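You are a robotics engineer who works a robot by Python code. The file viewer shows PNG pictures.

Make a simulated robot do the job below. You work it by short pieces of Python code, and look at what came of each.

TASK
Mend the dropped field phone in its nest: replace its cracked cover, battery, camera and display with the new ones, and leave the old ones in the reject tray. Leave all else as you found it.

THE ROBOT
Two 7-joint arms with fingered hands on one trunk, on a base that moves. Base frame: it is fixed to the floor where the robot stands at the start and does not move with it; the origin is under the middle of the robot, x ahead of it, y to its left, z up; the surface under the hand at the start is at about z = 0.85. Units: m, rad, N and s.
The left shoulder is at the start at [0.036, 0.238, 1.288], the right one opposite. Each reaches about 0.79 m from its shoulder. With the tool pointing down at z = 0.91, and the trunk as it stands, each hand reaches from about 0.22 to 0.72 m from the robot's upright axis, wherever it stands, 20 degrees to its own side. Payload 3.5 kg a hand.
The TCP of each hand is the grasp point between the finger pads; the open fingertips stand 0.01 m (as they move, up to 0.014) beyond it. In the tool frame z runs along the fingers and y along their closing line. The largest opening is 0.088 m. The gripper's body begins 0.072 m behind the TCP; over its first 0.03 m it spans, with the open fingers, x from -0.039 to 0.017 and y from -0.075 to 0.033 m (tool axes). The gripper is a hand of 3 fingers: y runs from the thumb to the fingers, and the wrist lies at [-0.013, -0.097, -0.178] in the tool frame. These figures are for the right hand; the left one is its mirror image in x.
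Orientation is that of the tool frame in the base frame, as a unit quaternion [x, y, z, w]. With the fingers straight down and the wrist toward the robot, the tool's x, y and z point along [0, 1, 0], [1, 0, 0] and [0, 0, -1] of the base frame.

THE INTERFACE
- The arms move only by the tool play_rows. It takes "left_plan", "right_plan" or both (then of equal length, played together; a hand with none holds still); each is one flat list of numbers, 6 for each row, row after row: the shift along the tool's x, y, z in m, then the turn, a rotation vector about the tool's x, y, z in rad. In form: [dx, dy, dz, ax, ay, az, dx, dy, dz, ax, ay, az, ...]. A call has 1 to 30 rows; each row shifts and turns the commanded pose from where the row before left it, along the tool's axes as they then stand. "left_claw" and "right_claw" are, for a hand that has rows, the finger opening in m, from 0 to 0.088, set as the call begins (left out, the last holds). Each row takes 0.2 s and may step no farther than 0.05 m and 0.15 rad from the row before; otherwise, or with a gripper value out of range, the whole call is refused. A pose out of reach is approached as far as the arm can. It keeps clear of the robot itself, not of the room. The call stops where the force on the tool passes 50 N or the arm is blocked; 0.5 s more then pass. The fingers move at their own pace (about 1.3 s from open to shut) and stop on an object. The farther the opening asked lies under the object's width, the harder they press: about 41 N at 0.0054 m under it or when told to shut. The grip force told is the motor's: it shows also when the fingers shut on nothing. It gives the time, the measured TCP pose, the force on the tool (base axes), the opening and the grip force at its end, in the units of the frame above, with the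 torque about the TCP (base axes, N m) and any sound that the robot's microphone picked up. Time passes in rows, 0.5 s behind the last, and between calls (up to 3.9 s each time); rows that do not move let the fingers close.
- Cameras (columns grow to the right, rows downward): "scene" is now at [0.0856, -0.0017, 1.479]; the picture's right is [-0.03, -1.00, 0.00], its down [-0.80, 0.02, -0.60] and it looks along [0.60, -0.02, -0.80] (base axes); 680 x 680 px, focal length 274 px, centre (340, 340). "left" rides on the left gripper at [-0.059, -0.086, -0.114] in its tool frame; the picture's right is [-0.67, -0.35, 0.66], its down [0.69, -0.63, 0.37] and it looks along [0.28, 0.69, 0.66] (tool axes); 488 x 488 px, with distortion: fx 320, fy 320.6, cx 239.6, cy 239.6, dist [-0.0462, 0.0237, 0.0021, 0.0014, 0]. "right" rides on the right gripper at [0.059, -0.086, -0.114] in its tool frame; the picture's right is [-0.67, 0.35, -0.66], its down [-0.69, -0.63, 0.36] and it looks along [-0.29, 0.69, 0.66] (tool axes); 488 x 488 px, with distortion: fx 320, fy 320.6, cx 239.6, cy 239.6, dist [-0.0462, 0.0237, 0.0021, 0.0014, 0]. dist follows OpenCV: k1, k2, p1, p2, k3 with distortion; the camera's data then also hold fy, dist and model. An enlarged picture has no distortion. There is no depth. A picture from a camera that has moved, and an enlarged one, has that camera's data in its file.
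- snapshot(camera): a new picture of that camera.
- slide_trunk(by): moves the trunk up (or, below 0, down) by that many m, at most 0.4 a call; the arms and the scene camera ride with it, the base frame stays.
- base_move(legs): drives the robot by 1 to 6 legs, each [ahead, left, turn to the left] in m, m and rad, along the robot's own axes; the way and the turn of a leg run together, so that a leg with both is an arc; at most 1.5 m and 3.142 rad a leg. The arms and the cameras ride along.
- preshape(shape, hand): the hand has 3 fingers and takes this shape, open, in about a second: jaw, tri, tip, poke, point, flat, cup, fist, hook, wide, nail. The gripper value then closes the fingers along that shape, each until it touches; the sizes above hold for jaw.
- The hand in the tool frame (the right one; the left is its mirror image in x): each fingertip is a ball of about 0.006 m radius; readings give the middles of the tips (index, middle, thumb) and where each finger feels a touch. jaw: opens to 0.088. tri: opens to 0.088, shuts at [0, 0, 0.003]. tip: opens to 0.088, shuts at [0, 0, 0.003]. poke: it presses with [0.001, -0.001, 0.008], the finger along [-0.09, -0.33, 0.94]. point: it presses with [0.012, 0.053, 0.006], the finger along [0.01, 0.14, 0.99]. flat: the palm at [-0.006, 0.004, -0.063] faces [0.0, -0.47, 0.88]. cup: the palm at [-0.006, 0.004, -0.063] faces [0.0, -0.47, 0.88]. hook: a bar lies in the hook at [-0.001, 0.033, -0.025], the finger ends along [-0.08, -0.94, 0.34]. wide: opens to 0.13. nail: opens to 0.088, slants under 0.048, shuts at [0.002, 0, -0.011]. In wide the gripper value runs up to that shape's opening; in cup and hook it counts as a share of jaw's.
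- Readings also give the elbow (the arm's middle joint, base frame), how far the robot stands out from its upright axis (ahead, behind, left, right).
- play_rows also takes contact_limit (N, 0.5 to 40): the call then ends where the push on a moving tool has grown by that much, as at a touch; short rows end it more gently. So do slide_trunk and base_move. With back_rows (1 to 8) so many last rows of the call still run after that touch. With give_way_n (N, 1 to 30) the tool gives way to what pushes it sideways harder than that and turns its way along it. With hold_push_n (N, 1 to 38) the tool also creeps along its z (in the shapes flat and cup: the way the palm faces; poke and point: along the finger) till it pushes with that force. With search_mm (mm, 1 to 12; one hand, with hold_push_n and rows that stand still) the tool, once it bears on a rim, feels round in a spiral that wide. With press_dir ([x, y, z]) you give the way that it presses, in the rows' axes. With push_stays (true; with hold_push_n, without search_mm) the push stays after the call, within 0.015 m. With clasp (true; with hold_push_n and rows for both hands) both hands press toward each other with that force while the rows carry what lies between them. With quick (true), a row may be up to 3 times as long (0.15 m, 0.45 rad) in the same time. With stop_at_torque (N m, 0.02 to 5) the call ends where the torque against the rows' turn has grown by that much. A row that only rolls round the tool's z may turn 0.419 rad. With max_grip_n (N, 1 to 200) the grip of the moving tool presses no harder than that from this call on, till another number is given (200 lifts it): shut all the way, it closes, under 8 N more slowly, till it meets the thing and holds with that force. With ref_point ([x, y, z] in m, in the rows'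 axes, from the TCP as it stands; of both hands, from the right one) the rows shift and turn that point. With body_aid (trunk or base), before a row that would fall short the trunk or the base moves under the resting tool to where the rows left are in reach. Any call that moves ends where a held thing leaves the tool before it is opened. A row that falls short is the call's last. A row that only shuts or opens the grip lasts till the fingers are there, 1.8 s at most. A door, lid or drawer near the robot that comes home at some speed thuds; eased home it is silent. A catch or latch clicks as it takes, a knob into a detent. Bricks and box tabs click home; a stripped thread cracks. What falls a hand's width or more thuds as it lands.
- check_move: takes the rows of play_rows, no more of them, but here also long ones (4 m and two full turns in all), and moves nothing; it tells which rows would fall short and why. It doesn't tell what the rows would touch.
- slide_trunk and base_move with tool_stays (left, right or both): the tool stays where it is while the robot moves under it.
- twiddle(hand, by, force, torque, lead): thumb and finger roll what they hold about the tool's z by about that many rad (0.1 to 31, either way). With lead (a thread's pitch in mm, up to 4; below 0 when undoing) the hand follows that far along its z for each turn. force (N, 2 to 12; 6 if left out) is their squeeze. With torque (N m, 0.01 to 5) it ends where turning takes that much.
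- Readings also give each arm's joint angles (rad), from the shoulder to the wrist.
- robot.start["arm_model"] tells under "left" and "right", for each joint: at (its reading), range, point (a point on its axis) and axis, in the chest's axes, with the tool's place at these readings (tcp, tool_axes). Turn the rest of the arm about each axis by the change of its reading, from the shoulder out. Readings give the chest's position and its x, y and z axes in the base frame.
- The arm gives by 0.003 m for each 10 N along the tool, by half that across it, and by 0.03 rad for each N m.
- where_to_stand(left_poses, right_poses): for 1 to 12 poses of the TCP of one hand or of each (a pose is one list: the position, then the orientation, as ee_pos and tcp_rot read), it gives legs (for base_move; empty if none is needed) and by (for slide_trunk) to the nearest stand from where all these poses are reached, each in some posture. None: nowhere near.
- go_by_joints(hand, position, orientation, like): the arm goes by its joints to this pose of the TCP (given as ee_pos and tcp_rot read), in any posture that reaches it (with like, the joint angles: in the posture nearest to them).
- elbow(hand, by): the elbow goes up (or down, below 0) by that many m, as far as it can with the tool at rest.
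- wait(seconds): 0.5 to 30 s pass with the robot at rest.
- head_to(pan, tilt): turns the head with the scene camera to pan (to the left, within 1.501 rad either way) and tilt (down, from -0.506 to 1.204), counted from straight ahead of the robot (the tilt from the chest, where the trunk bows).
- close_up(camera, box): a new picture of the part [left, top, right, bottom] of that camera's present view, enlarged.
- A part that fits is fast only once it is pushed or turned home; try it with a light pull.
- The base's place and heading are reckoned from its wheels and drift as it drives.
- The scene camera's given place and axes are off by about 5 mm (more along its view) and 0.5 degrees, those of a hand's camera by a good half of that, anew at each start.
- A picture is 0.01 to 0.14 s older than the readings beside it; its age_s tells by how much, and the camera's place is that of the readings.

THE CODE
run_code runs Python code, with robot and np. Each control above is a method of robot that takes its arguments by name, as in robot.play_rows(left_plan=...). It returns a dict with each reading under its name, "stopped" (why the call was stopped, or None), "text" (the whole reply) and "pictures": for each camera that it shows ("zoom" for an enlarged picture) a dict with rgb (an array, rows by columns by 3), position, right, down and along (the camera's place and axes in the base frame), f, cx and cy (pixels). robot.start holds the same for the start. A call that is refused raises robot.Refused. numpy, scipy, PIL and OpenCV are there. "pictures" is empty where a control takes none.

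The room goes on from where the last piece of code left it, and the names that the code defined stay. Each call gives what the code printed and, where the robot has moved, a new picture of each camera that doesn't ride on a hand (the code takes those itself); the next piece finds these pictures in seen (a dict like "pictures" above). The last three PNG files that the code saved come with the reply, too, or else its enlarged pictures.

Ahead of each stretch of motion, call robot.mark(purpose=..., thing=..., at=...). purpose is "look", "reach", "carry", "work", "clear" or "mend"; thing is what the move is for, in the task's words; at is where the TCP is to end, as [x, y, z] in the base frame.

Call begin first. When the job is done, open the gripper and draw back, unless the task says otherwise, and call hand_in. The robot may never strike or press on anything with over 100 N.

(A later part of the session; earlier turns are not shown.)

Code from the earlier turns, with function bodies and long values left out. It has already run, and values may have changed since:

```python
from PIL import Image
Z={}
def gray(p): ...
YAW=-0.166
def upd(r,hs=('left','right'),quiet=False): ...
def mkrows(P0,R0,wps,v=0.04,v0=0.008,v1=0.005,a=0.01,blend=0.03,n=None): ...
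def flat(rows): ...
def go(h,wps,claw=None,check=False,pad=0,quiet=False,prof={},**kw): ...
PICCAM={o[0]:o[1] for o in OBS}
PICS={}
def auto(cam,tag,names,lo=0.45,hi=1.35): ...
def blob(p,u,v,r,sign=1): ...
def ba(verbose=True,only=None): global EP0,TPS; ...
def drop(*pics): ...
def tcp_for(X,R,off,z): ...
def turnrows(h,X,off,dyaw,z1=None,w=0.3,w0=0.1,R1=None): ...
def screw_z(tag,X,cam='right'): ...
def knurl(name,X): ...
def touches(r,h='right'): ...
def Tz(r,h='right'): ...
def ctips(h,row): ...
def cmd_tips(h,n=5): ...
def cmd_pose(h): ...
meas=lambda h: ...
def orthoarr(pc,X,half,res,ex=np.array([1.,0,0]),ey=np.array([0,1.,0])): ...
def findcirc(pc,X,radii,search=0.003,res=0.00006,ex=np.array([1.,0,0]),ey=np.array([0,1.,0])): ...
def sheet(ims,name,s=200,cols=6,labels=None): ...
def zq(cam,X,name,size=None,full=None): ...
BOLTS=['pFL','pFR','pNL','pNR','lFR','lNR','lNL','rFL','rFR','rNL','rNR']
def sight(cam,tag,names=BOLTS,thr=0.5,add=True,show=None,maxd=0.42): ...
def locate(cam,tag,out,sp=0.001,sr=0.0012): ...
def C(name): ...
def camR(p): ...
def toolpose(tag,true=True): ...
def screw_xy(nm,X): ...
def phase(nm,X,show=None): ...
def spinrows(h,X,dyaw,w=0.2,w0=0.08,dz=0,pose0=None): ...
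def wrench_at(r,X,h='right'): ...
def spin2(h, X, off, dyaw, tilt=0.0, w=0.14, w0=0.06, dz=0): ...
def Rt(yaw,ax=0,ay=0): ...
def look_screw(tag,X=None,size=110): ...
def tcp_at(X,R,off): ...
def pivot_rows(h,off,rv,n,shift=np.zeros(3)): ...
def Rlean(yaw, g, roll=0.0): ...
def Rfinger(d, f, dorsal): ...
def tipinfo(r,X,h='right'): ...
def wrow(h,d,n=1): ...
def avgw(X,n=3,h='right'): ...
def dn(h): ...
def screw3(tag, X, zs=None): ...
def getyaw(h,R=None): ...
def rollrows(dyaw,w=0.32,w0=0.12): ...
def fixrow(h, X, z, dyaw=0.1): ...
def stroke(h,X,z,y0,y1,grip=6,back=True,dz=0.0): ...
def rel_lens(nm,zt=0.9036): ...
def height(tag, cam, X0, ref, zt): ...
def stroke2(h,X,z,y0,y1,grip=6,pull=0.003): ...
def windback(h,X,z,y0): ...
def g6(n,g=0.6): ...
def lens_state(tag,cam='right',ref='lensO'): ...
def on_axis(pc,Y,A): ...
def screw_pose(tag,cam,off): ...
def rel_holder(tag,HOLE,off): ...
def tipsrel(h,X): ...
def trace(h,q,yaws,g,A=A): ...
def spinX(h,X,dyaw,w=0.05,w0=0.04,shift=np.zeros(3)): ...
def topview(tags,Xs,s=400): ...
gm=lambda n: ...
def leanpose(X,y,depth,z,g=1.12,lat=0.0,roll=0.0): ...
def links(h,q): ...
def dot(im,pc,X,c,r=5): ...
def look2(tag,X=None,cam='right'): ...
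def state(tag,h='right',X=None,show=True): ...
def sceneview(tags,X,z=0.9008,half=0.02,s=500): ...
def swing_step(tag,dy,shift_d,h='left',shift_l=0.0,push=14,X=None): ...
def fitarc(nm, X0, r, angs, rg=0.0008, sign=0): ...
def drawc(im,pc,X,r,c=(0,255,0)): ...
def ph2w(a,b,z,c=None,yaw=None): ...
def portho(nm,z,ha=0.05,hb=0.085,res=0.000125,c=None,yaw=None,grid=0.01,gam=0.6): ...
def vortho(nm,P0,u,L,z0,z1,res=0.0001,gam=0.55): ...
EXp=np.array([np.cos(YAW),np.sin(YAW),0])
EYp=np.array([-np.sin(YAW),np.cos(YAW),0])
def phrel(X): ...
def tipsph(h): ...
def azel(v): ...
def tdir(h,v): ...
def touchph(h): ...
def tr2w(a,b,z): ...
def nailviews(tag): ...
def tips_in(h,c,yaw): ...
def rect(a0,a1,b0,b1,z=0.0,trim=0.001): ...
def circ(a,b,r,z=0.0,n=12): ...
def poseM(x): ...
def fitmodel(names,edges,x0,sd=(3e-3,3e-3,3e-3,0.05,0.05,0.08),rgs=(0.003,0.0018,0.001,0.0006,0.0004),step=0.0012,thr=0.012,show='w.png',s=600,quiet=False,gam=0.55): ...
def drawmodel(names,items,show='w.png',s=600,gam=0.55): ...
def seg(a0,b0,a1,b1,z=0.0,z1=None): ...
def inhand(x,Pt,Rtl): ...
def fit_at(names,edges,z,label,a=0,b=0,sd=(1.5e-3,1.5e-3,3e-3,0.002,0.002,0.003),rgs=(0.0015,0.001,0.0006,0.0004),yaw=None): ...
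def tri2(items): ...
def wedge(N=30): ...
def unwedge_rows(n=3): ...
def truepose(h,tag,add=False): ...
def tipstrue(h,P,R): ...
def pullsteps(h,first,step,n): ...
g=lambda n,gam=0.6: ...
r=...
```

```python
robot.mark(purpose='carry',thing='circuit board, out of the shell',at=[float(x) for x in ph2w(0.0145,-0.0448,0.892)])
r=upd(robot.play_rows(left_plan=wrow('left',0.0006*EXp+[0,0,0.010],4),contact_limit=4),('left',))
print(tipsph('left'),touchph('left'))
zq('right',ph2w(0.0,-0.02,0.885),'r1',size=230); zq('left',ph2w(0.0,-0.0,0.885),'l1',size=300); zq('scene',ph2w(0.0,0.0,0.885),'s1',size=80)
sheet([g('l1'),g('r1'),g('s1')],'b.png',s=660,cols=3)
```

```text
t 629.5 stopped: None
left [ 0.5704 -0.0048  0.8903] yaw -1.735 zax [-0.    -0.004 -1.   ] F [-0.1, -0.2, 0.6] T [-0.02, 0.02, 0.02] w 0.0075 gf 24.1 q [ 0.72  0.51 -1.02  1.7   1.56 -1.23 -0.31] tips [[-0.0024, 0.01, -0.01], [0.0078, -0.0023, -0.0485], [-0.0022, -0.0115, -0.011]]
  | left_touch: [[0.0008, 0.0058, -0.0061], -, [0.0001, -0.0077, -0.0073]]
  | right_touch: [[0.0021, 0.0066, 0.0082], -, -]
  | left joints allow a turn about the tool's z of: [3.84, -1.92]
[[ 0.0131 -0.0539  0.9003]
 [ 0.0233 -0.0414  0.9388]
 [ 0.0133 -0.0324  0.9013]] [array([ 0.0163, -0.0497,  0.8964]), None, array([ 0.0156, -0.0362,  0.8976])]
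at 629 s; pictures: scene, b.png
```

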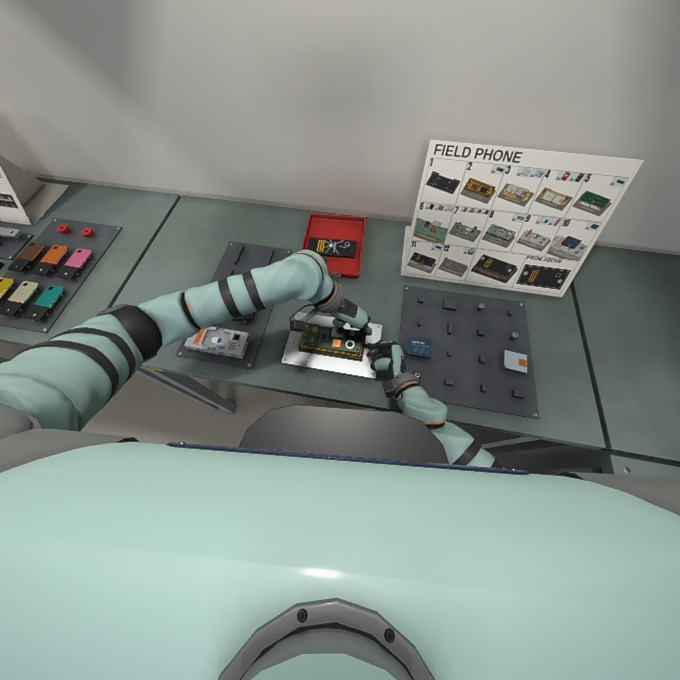

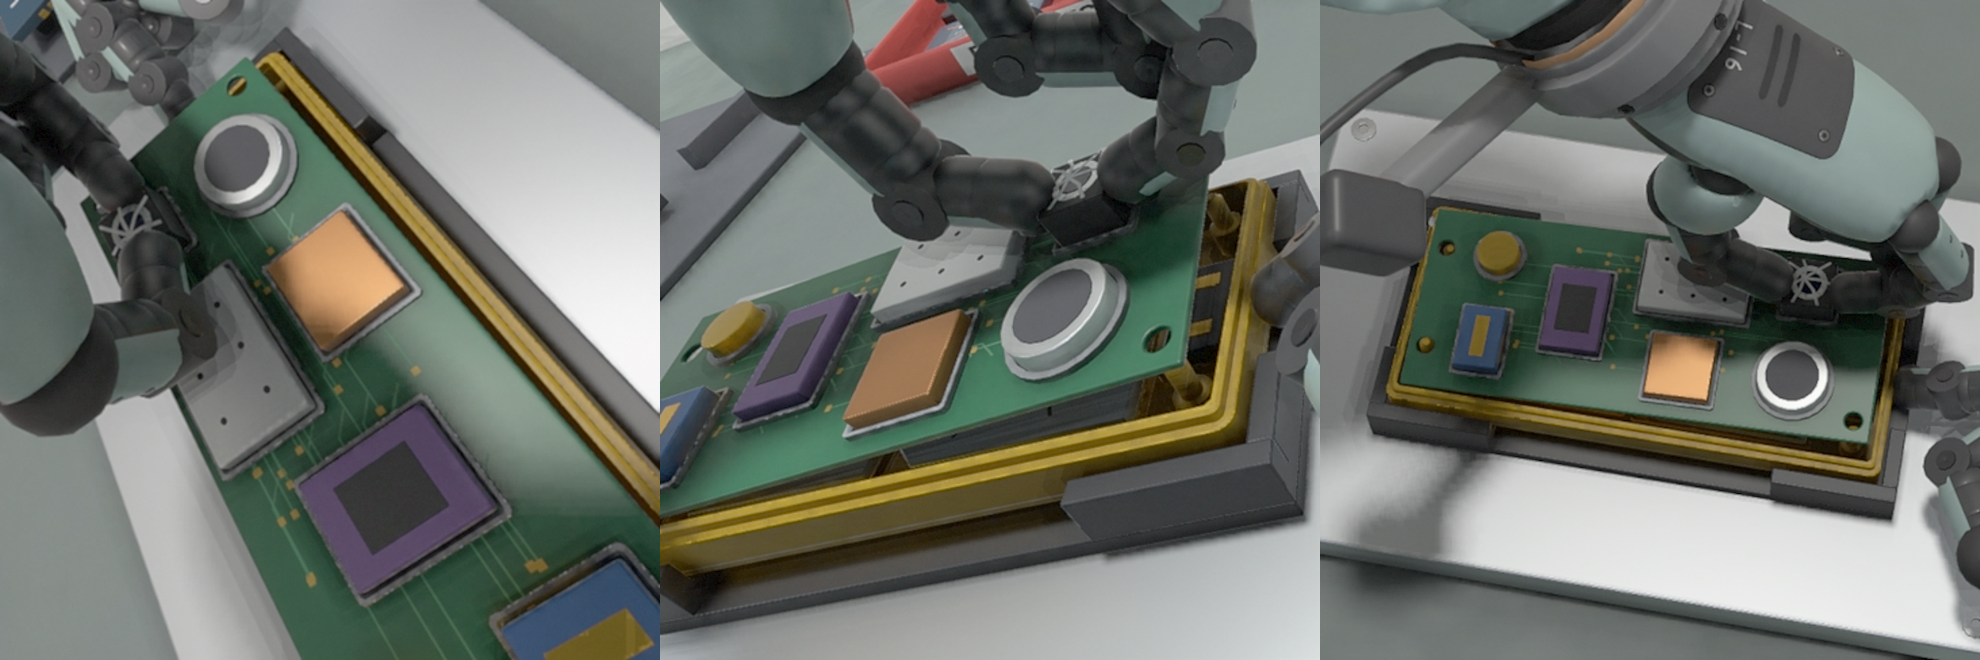

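```python
for k in ['r1','l1','s1']: Z['B1'+k]=Z[k]; PICCAM['B1'+k]=PICCAM[k]; PICS['B1'+k]=PICS[k]
for k in ['V1p','V1r','V1l','V2r','V2l','V3a','V3b','V4','V5']: print(k,PICCAM.get(k),np.round(Z[k]['position'],3),round(Z[k]['f']))
Image.fromarray(np.vstack([portho('V1p',0.8793,ha=0.036,hb=0.075,res=0.0001),portho('V1r',0.8793,ha=0.036,hb=0.075,res=0.0001)])).save('a.png')
Image.fromarray(np.vstack([portho('V1l',0.8793,ha=0.036,hb=0.075,res=0.0001)])).save('b.png')
```

```text
V1p scene [0.288 0.029 1.463] 2218
V1r scene [0.288 0.029 1.463] 4383
V1l scene [0.288 0.029 1.463] 4383
V2r right [ 0.431 -0.065  0.98 ] 807
V2l right [ 0.431 -0.065  0.98 ] 1005
V3a left [0.466 0.266 0.986] 642
V3b scene [0.288 0.029 1.463] 1863
V4 right [ 0.431 -0.065  0.98 ] 1880
V5 right [ 0.431 -0.065  0.98 ] 1878
at 629 s; pictures: a.png, b.png
```

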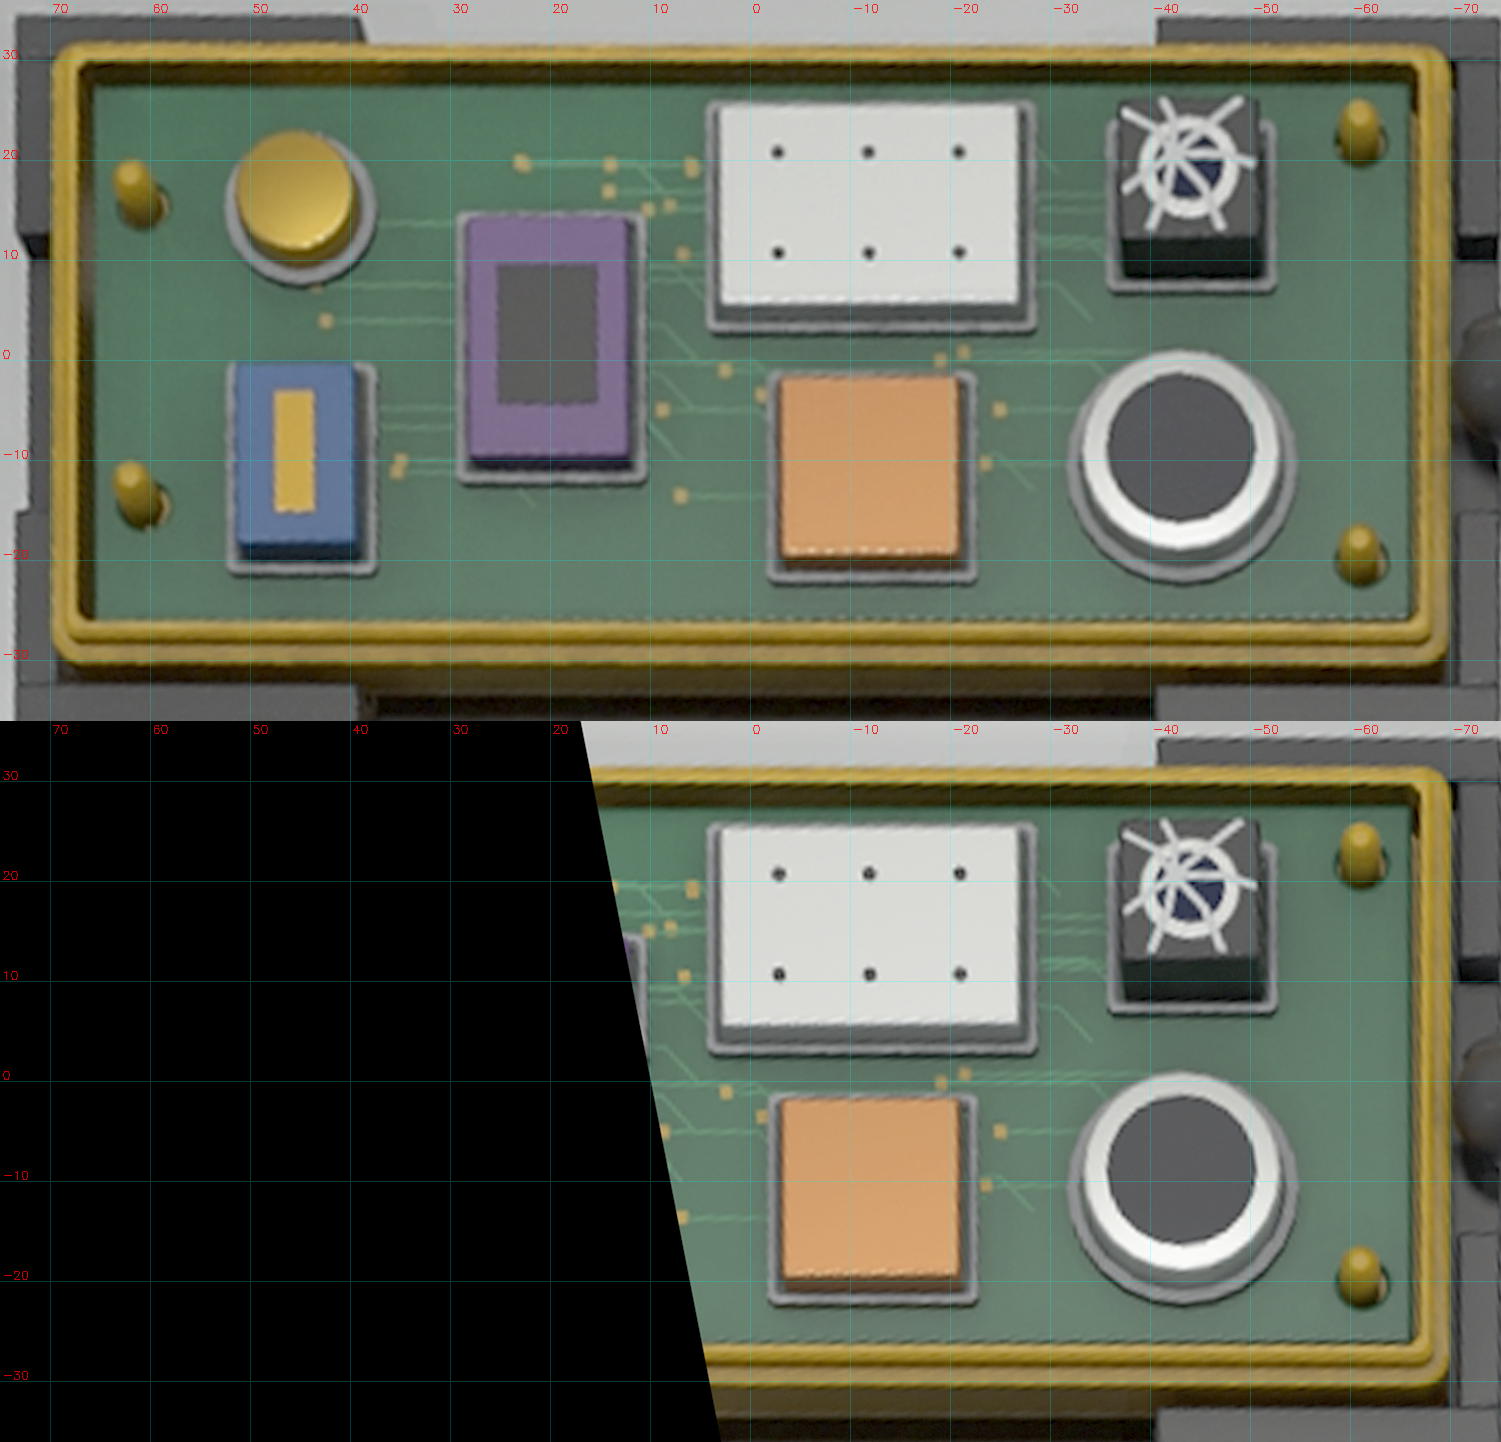

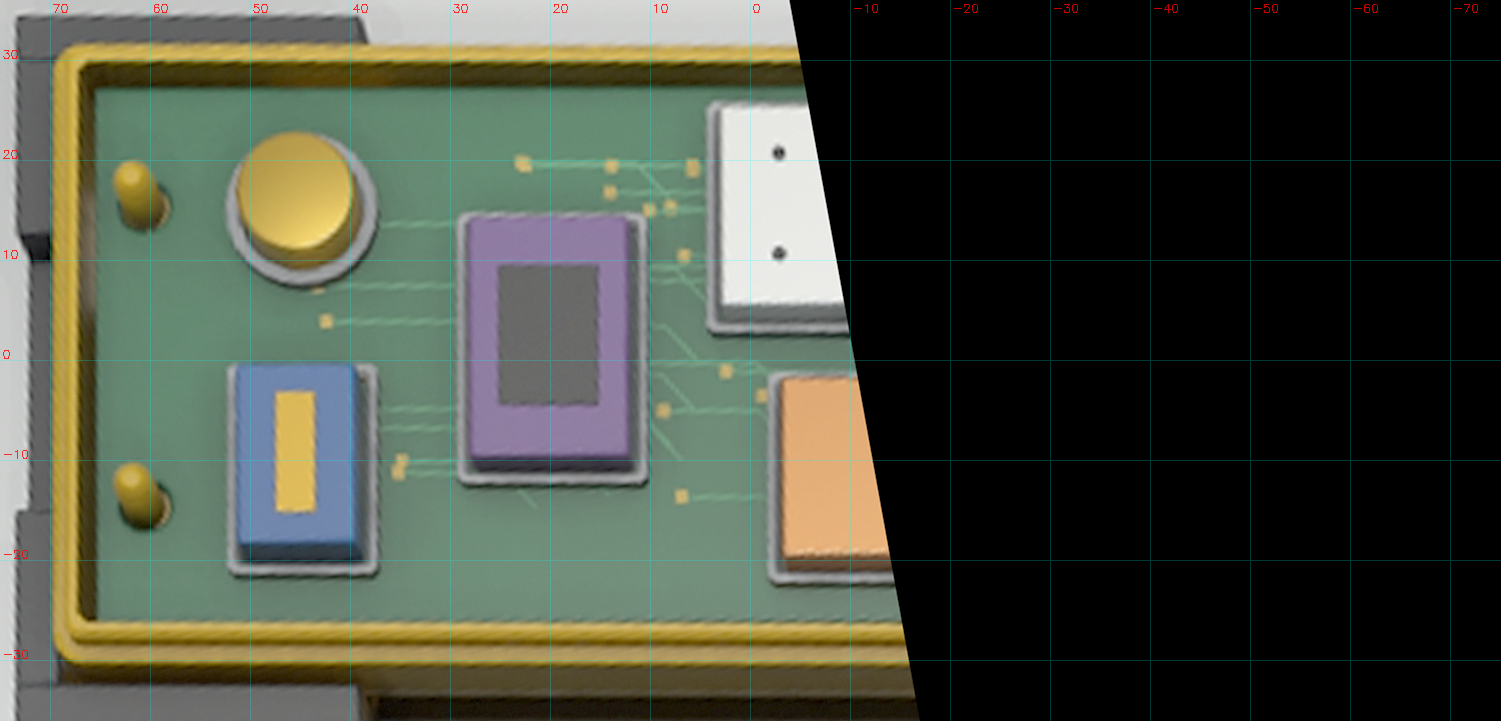

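```python
def R_(a0,a1,b0,b1,z): return rect(a0-0.7,a1-0.7,b0+0.3,b1+0.3,z)
BRD=R_(3.65,23.55,-27.1,2.6,0.0044)+R_(-21.3,-3.4,-21.2,-3.4,0.0038)+R_(-6.2,7.8,14.8,24.7,0.0038)+R_(-16.9,-4.9,42.8,46.8,0.004)+circ(-11.8,-43.0,7.5,0.005)
BOUT=rect(-26.8,26.8,-65.85,65.85,0.0)+circ(21,-61,2.65)+circ(-21,-61,2.65)+circ(15,61,2.65)+circ(-15,61,2.65)
xB0=fitmodel(['V1p','V2r','V2l'],BRD,[*ph2w(0.0007,-0.0003,0.8793),0,0,YAW],show='a.png')
print(phrel(xB0[:3]))
o=sight('right','B1R',BOLTS,add=False); locate('right','B1R',o)
xB1=fitmodel(['B1r1','B1s1'],BRD+BOUT,[*ph2w(0.0007,-0.0003,0.8875),-0.085,-0.08,YAW],show=None)
xB1=fitmodel(['B1r1','B1s1','B1l1'],BRD+BOUT,xB1,show='b.png',s=660)
def corners(x,a=0.0268,b=0.06585): return {n:phrel(x[:3]+poseM(x)@np.array([sa*a,sb*b,0])).round(4).tolist() for n,sa,sb in [('FL',1,1),('FR',1,-1),('NL',-1,1),('NR',-1,-1)]}
print(corners(xB1))
```

```text
fit [0.5629 0.0407 0.8796] tilt [0.01  0.017] yaw -0.1643 sd [0.07 0.05 0.06] [0.002 0.002 0.002] inl 561/579/636
[ 0.0005 -0.0003  0.8796]
B1R used ['pNR', 'rFL'] cam shift mm [-0.62 -0.32 -0.28] rot [-0.1  0.1 -0. ] res 0.1
fit [0.563  0.0418 0.8887] tilt [-0.055 -0.085] yaw -0.1540 sd [0.05 0.04 0.05] [0.001 0.002 0.001] inl 758/901/1124
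fit [0.5628 0.0419 0.8887] tilt [-0.048 -0.076] yaw -0.1519 sd [0.04 0.03 0.04] [0.001 0.002 0.001] inl 982/1274/1686
{'FL': [0.0262, 0.0671, 0.8876], 'FR': [0.0278, -0.0645, 0.894], 'NL': [-0.0272, 0.0662, 0.8835], 'NR': [-0.0256, -0.0653, 0.8899]}
at 629 s; pictures: a.png, b.png
```

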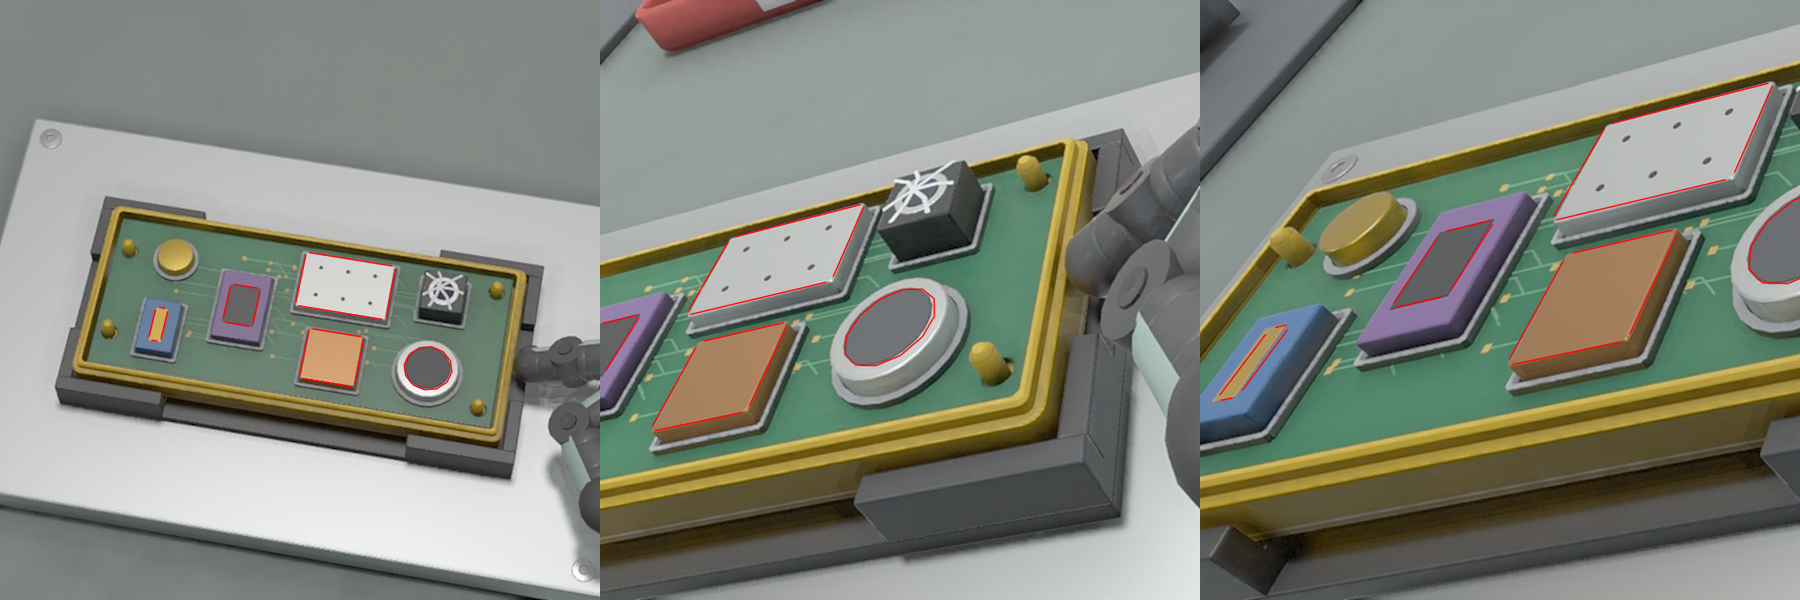

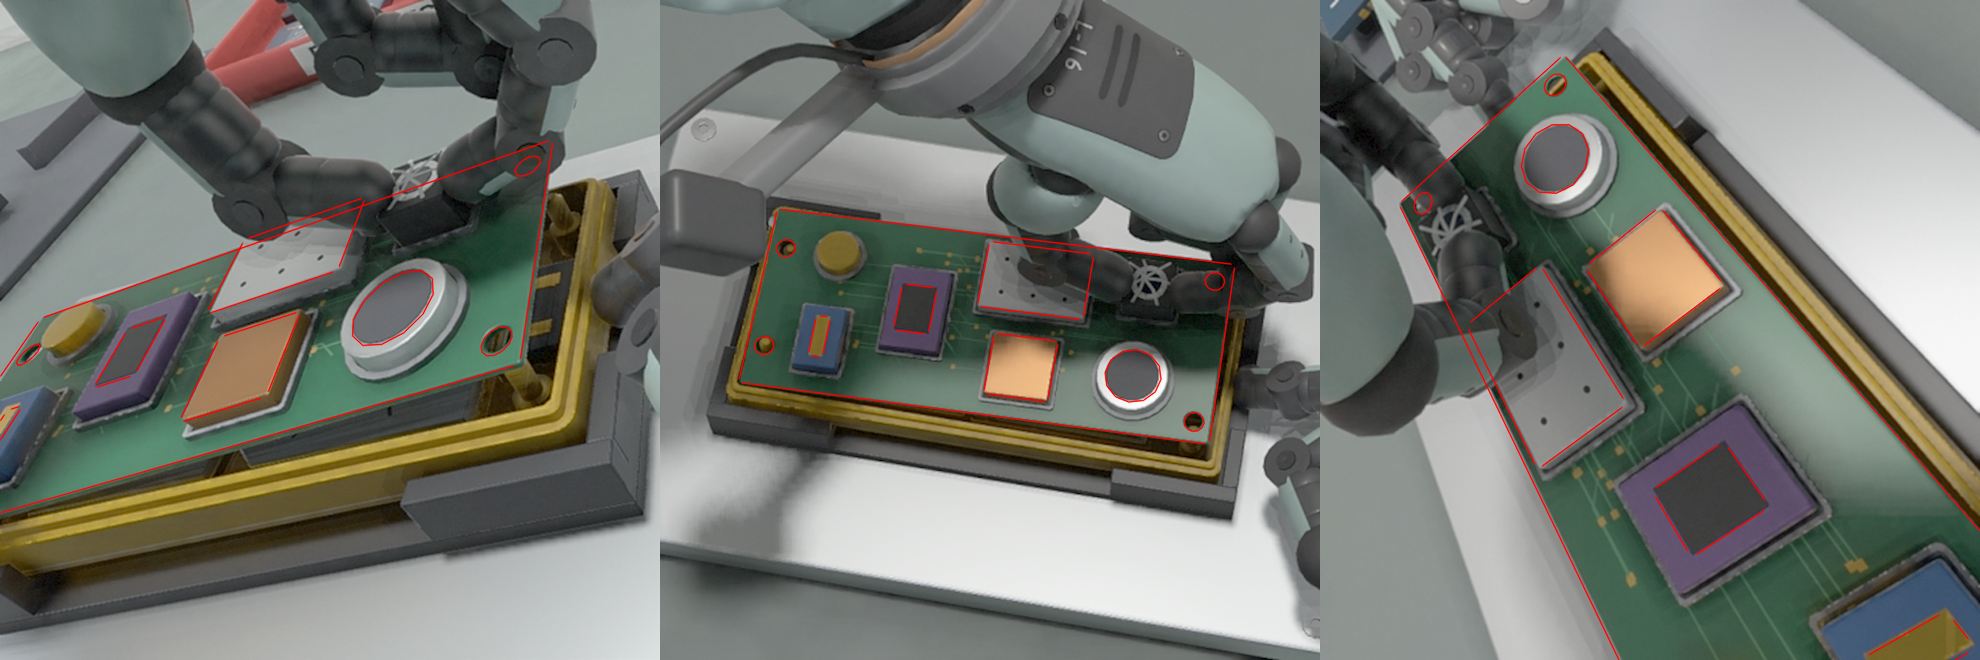

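```python
P0,R0=cmd_pose('left'); print(phrel(P0))
PB=ph2w(0.140,-0.040,0.870)
rows=np.vstack([np.array(wrow('left',[0,0,0.018],2)).reshape(-1,6),mkrows(P0+[0,0,0.018],R0,[(P0+[0,0,0.022]+0.01*EXp,R0),(np.r_[PB[:2],0.908],R0),(PB,R0)],v=0.035,v0=0.006,v1=0.006,a=0.01,blend=0.025)])
print(len(rows)); print(robot.check_move(left_plan=flat(np.vstack([rows,np.array(wrow('left',[0,0,-0.024],1)).reshape(-1,6)])))['text'])
X=P0.copy()
for r_ in rows: X=X+R0@r_[:3]; print(phrel(X).round(4))
Image.fromarray(portho('s0',0.85,ha=0.12,hb=0.18,res=0.0003,c=ph2w(0.14,0,0),grid=0.02)).save('a.png')
```

```text
[ 0.0158 -0.0438  0.89  ]
10
every row is in reach
left fingertips at the last pose, as now bent (base frame): [[0.69, -0.031, 0.856], [0.702, -0.021, 0.895], [0.694, -0.01, 0.857]]
[ 0.0158 -0.0438  0.899 ]
[ 0.0158 -0.0438  0.908 ]
[ 0.0214 -0.0438  0.9102]
[ 0.037  -0.0434  0.9116]
[ 0.063  -0.0426  0.9107]
[ 0.0979 -0.0414  0.9095]
[ 0.1292 -0.0404  0.9073]
[ 0.1398 -0.04    0.8928]
[ 0.14   -0.04    0.8763]
[ 0.14 -0.04  0.87]
at 629 s; pictures: scene, a.png
```

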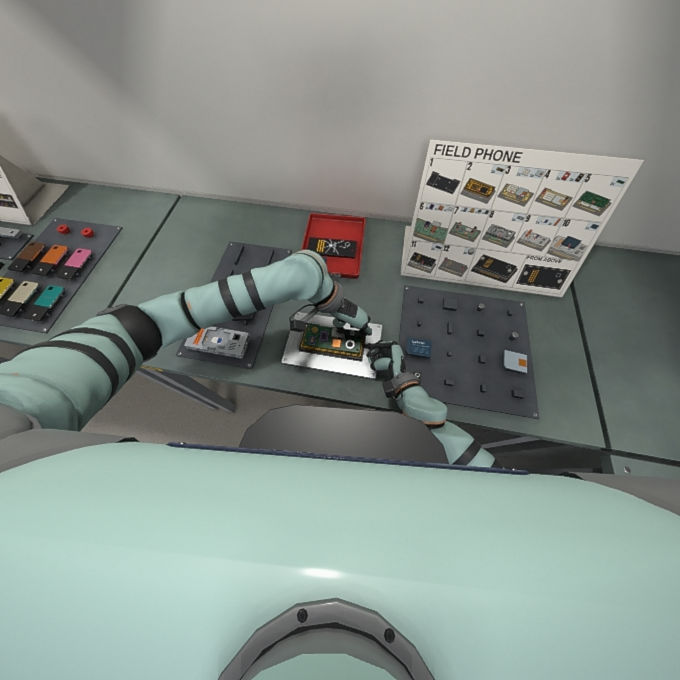

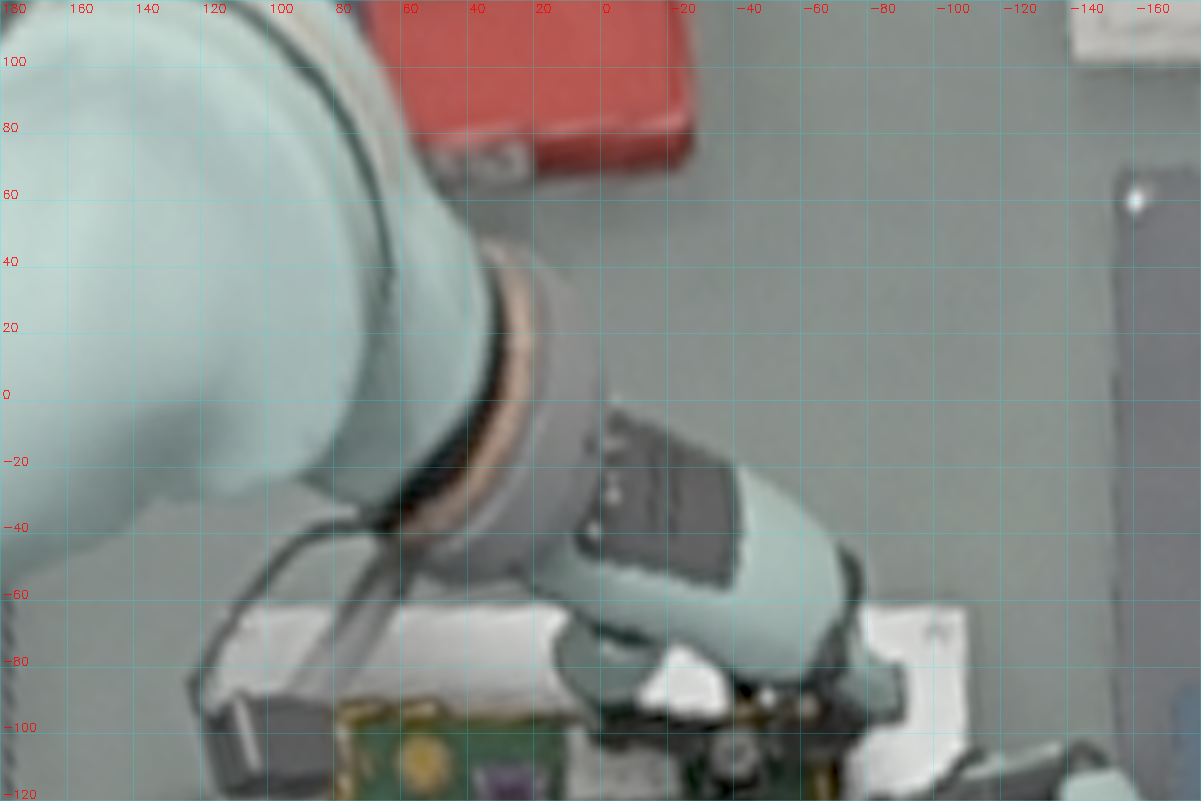

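```python
robot.mark(purpose='carry',thing='circuit board, to the bench behind the nest',at=[float(x) for x in ph2w(0.140,-0.040,0.848)])
r=upd(robot.play_rows(left_plan=wrow('left',[0,0,0.018],2)),('left',))
def brdfit(tag,x0,show='b.png',cams=('right','scene'),sz={'right':260,'scene':80,'left':320},model=None):
    nm=[]
    for c in cams:
        if zq(c,x0[:3]+([0,0,0] if c!='right' else -0.015*EYp),tag+c[0],size=sz[c]) is not None: nm.append(tag+c[0])
    M=BRD+BOUT if model is None else model
    x=fitmodel(nm,M,x0,show=None,quiet=True,rgs=(0.005,0.003,0.002,0.001)); x=fitmodel(nm,M,x,show=show,s=660); print(phrel(x[:3]).round(4),corners(x)); return x
x0=xB1.copy(); x0[2]+=0.0165; x0[3]-=0.012; x0[4]-=0.02
xB2=brdfit('B2',x0,cams=('right','scene','left'))
```

```text
t 630.2 stopped: None
left [ 0.5711 -0.0059  0.9079] yaw -1.735 zax [ 0.002 -0.002 -1.   ] F [-0.1, -0.4, -1.2] T [-0.01, -0.03, 0.01] w 0.0075 gf 23.7 q [ 0.74  0.52 -1.01  1.74  1.58 -1.25 -0.26] tips [[-0.0024, 0.01, -0.01], [0.0078, -0.0023, -0.0485], [-0.0022, -0.0115, -0.011]]
  | left_touch: [[0.0014, 0.0061, -0.0062], -, [0.0002, -0.0078, -0.0076]]
  | right_touch: [[0.003, 0.0063, 0.0083], -, -]
  | left joints allow a turn about the tool's z of: [3.84, -1.92]
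fit [0.5614 0.0408 0.9069] tilt [-0.041 -0.071] yaw -0.1293 sd [0.03 0.03 0.05] [0.001 0.002 0.001] inl 911/1226/1686
[-0.0009 -0.0004  0.9069] {'FL': [0.0235, 0.0664, 0.9061], 'FR': [0.0281, -0.0651, 0.9116], 'NL': [-0.03, 0.0643, 0.9023], 'NR': [-0.0253, -0.0672, 0.9078]}
at 630 s; pictures: scene, b.png
```

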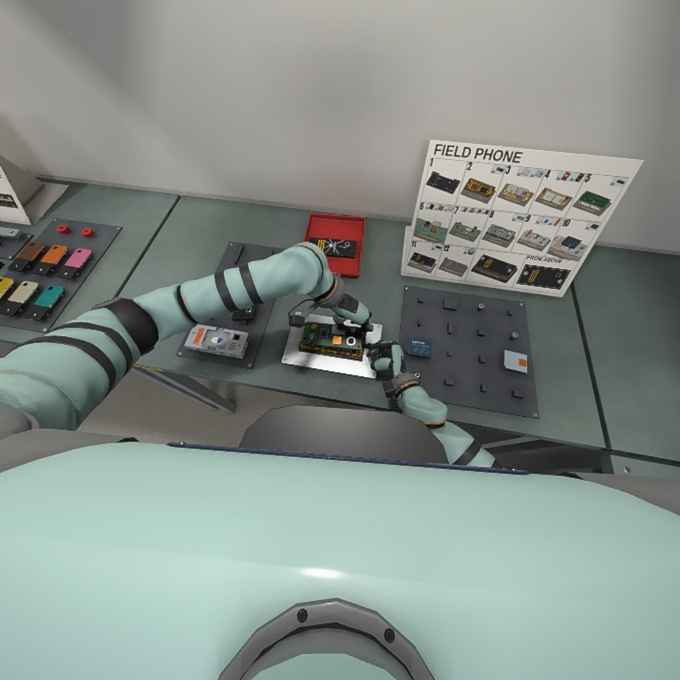

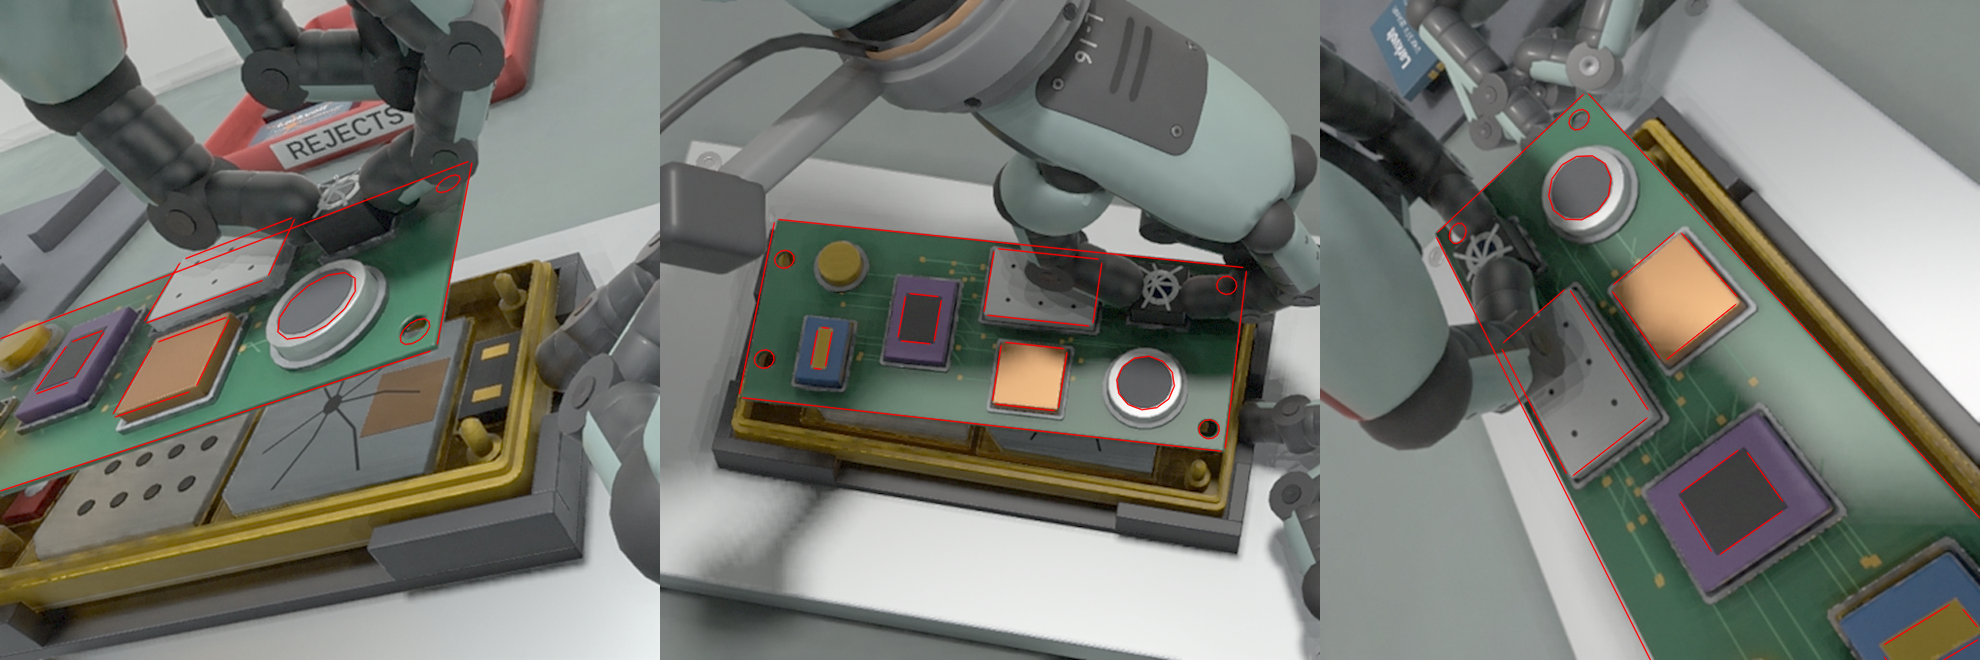

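```python
def target_for(h,xnow,xgoal):
    P,R=cmd_pose(h); D=poseM(xgoal)@poseM(xnow).T
    return xgoal[:3]+D@(P-xnow[:3]),D@R
xg=np.r_[ph2w(0.125,0.003,0.8595),0,0,YAW]
Pg,Rg=target_for('left',xB2,xg); print(phrel(Pg))
P0,R0=cmd_pose('left')
r=go('left',[(np.r_[Pg[:2],P0[2]],Rg),(Pg,Rg)],prof=dict(v=0.035,v0=0.006,v1=0.005,a=0.01,blend=0.025))
xB3=brdfit('B3',xg,cams=('right','scene','left'),sz={'right':170,'scene':80,'left':320})
```

```text
[ 0.1401 -0.041   0.8577]
t 632.4 stopped: None
left [ 0.6938 -0.0241  0.8587] yaw -1.771 zax [-0.066  0.047 -0.997] F [-0.8, -0.3, -0.6] T [-0.02, 0.03, 0.01] w 0.0075 gf 24.4 q [ 0.99  0.17 -0.91  0.75  1.88 -1.35 -0.84] tips [[-0.0024, 0.01, -0.01], [0.0078, -0.0023, -0.0485], [-0.0022, -0.0115, -0.011]]
  | left_touch: [[0.0013, 0.0066, -0.0068], -, [0.0007, -0.0072, -0.007]]
  | right_touch: [[0.0025, 0.0059, 0.0091], -, -]
  | left joints allow a turn about the tool's z of: [0.175, -2.443]
fit [0.6865 0.0221 0.8569] tilt [-0.022 -0.03 ] yaw -0.1653 sd [0.04 0.05 0.05] [0.001 0.002 0.001] inl 733/1321/1686
[0.1256 0.0018 0.8569] {'FL': [0.1523, 0.0676, 0.8562], 'FR': [0.1524, -0.0641, 0.8591], 'NL': [0.0987, 0.0676, 0.8546], 'NR': [0.0988, -0.0641, 0.8575]}
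at 632 s; pictures: scene, b.png
```

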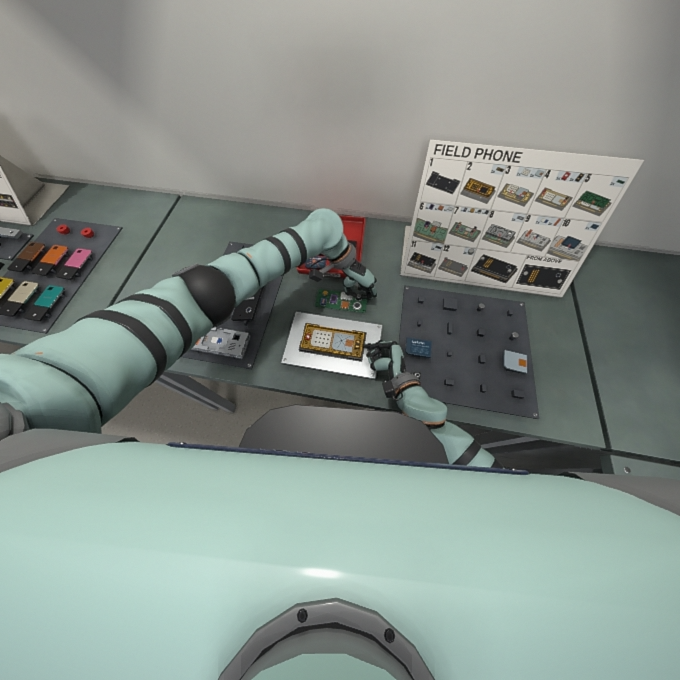

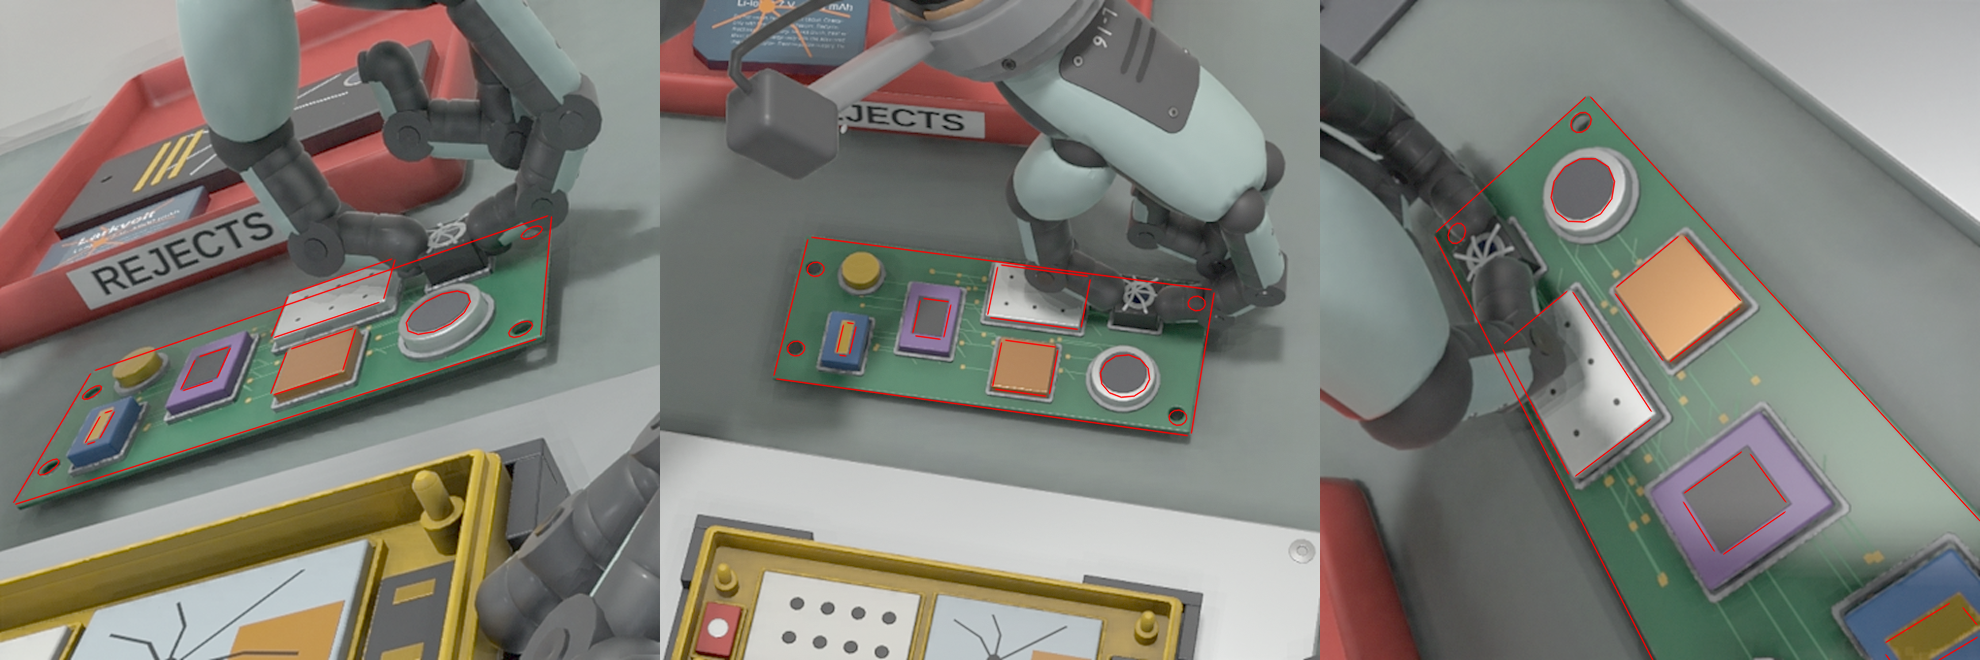

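```python
r=upd(robot.play_rows(left_plan=wrow('left',[0,0,-0.012],5),contact_limit=2.0),('left',))
xB4=brdfit('B4',np.r_[xB3[:2],0.852,0,0,YAW],cams=('right','scene','left'),sz={'right':170,'scene':80,'left':320})
PBK=cmd_pose('left')
zq('scene',ph2w(0,0,0.875),'D0p',size=78); zq('scene',ph2w(0,-0.03,0.875),'D0r',size=42); zq('scene',ph2w(0,0.03,0.875),'D0l',size=42)
zq('right',ph2w(0,-0.025,0.875),'D0a',size=170); zq('right',ph2w(0,-0.052,0.875),'D0b',size=100);zq('right',ph2w(-0.005,-0.002,0.875),'D0c',size=100)
sheet([g('D0p'),g('D0r'),g('D0a'),g('D0b')],'a.png',s=800,cols=2)
```

```text
t 633.9 stopped: stopped in row 5 (left hand): the force on the tool changed by as much as was asked; the commanded pose now lies on the row's line, as far along as the tool got
left [ 0.6938 -0.0232  0.8505] yaw -1.771 zax [-0.063  0.049 -0.997] F [0.1, 1.2, -0.7] T [0.02, -0.02, -0.01] w 0.0082 gf 24.3 q [ 0.98  0.15 -0.91  0.72  1.88 -1.34 -0.87] tips [[-0.0024, 0.01, -0.01], [0.0078, -0.0023, -0.0485], [-0.0015, -0.0118, -0.0121]]
  | left_touch: [[0.001, 0.0066, -0.0054], -, [0.0002, -0.0082, -0.0076]]
  | right_touch: [[0.0019, 0.0066, 0.0086], -, -]
  | left joints allow a turn about the tool's z of: [0.175, -2.443]
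  | stopped in row 5 (left hand): the force on the tool changed by as much as was asked; the commanded pose now lies on the row's line, as far along as the tool got
fit [0.6853 0.0232 0.8516] tilt [0.    0.008] yaw -0.1653 sd [0.05 0.04 0.05] [0.001 0.002 0.001] inl 763/1253/1686
[0.1242 0.0027 0.8516] {'FL': [0.1509, 0.0686, 0.8514], 'FR': [0.151, -0.0631, 0.8514], 'NL': [0.0973, 0.0686, 0.8518], 'NR': [0.0974, -0.0631, 0.8518]}
at 634 s; pictures: scene, b.png, a.png
```

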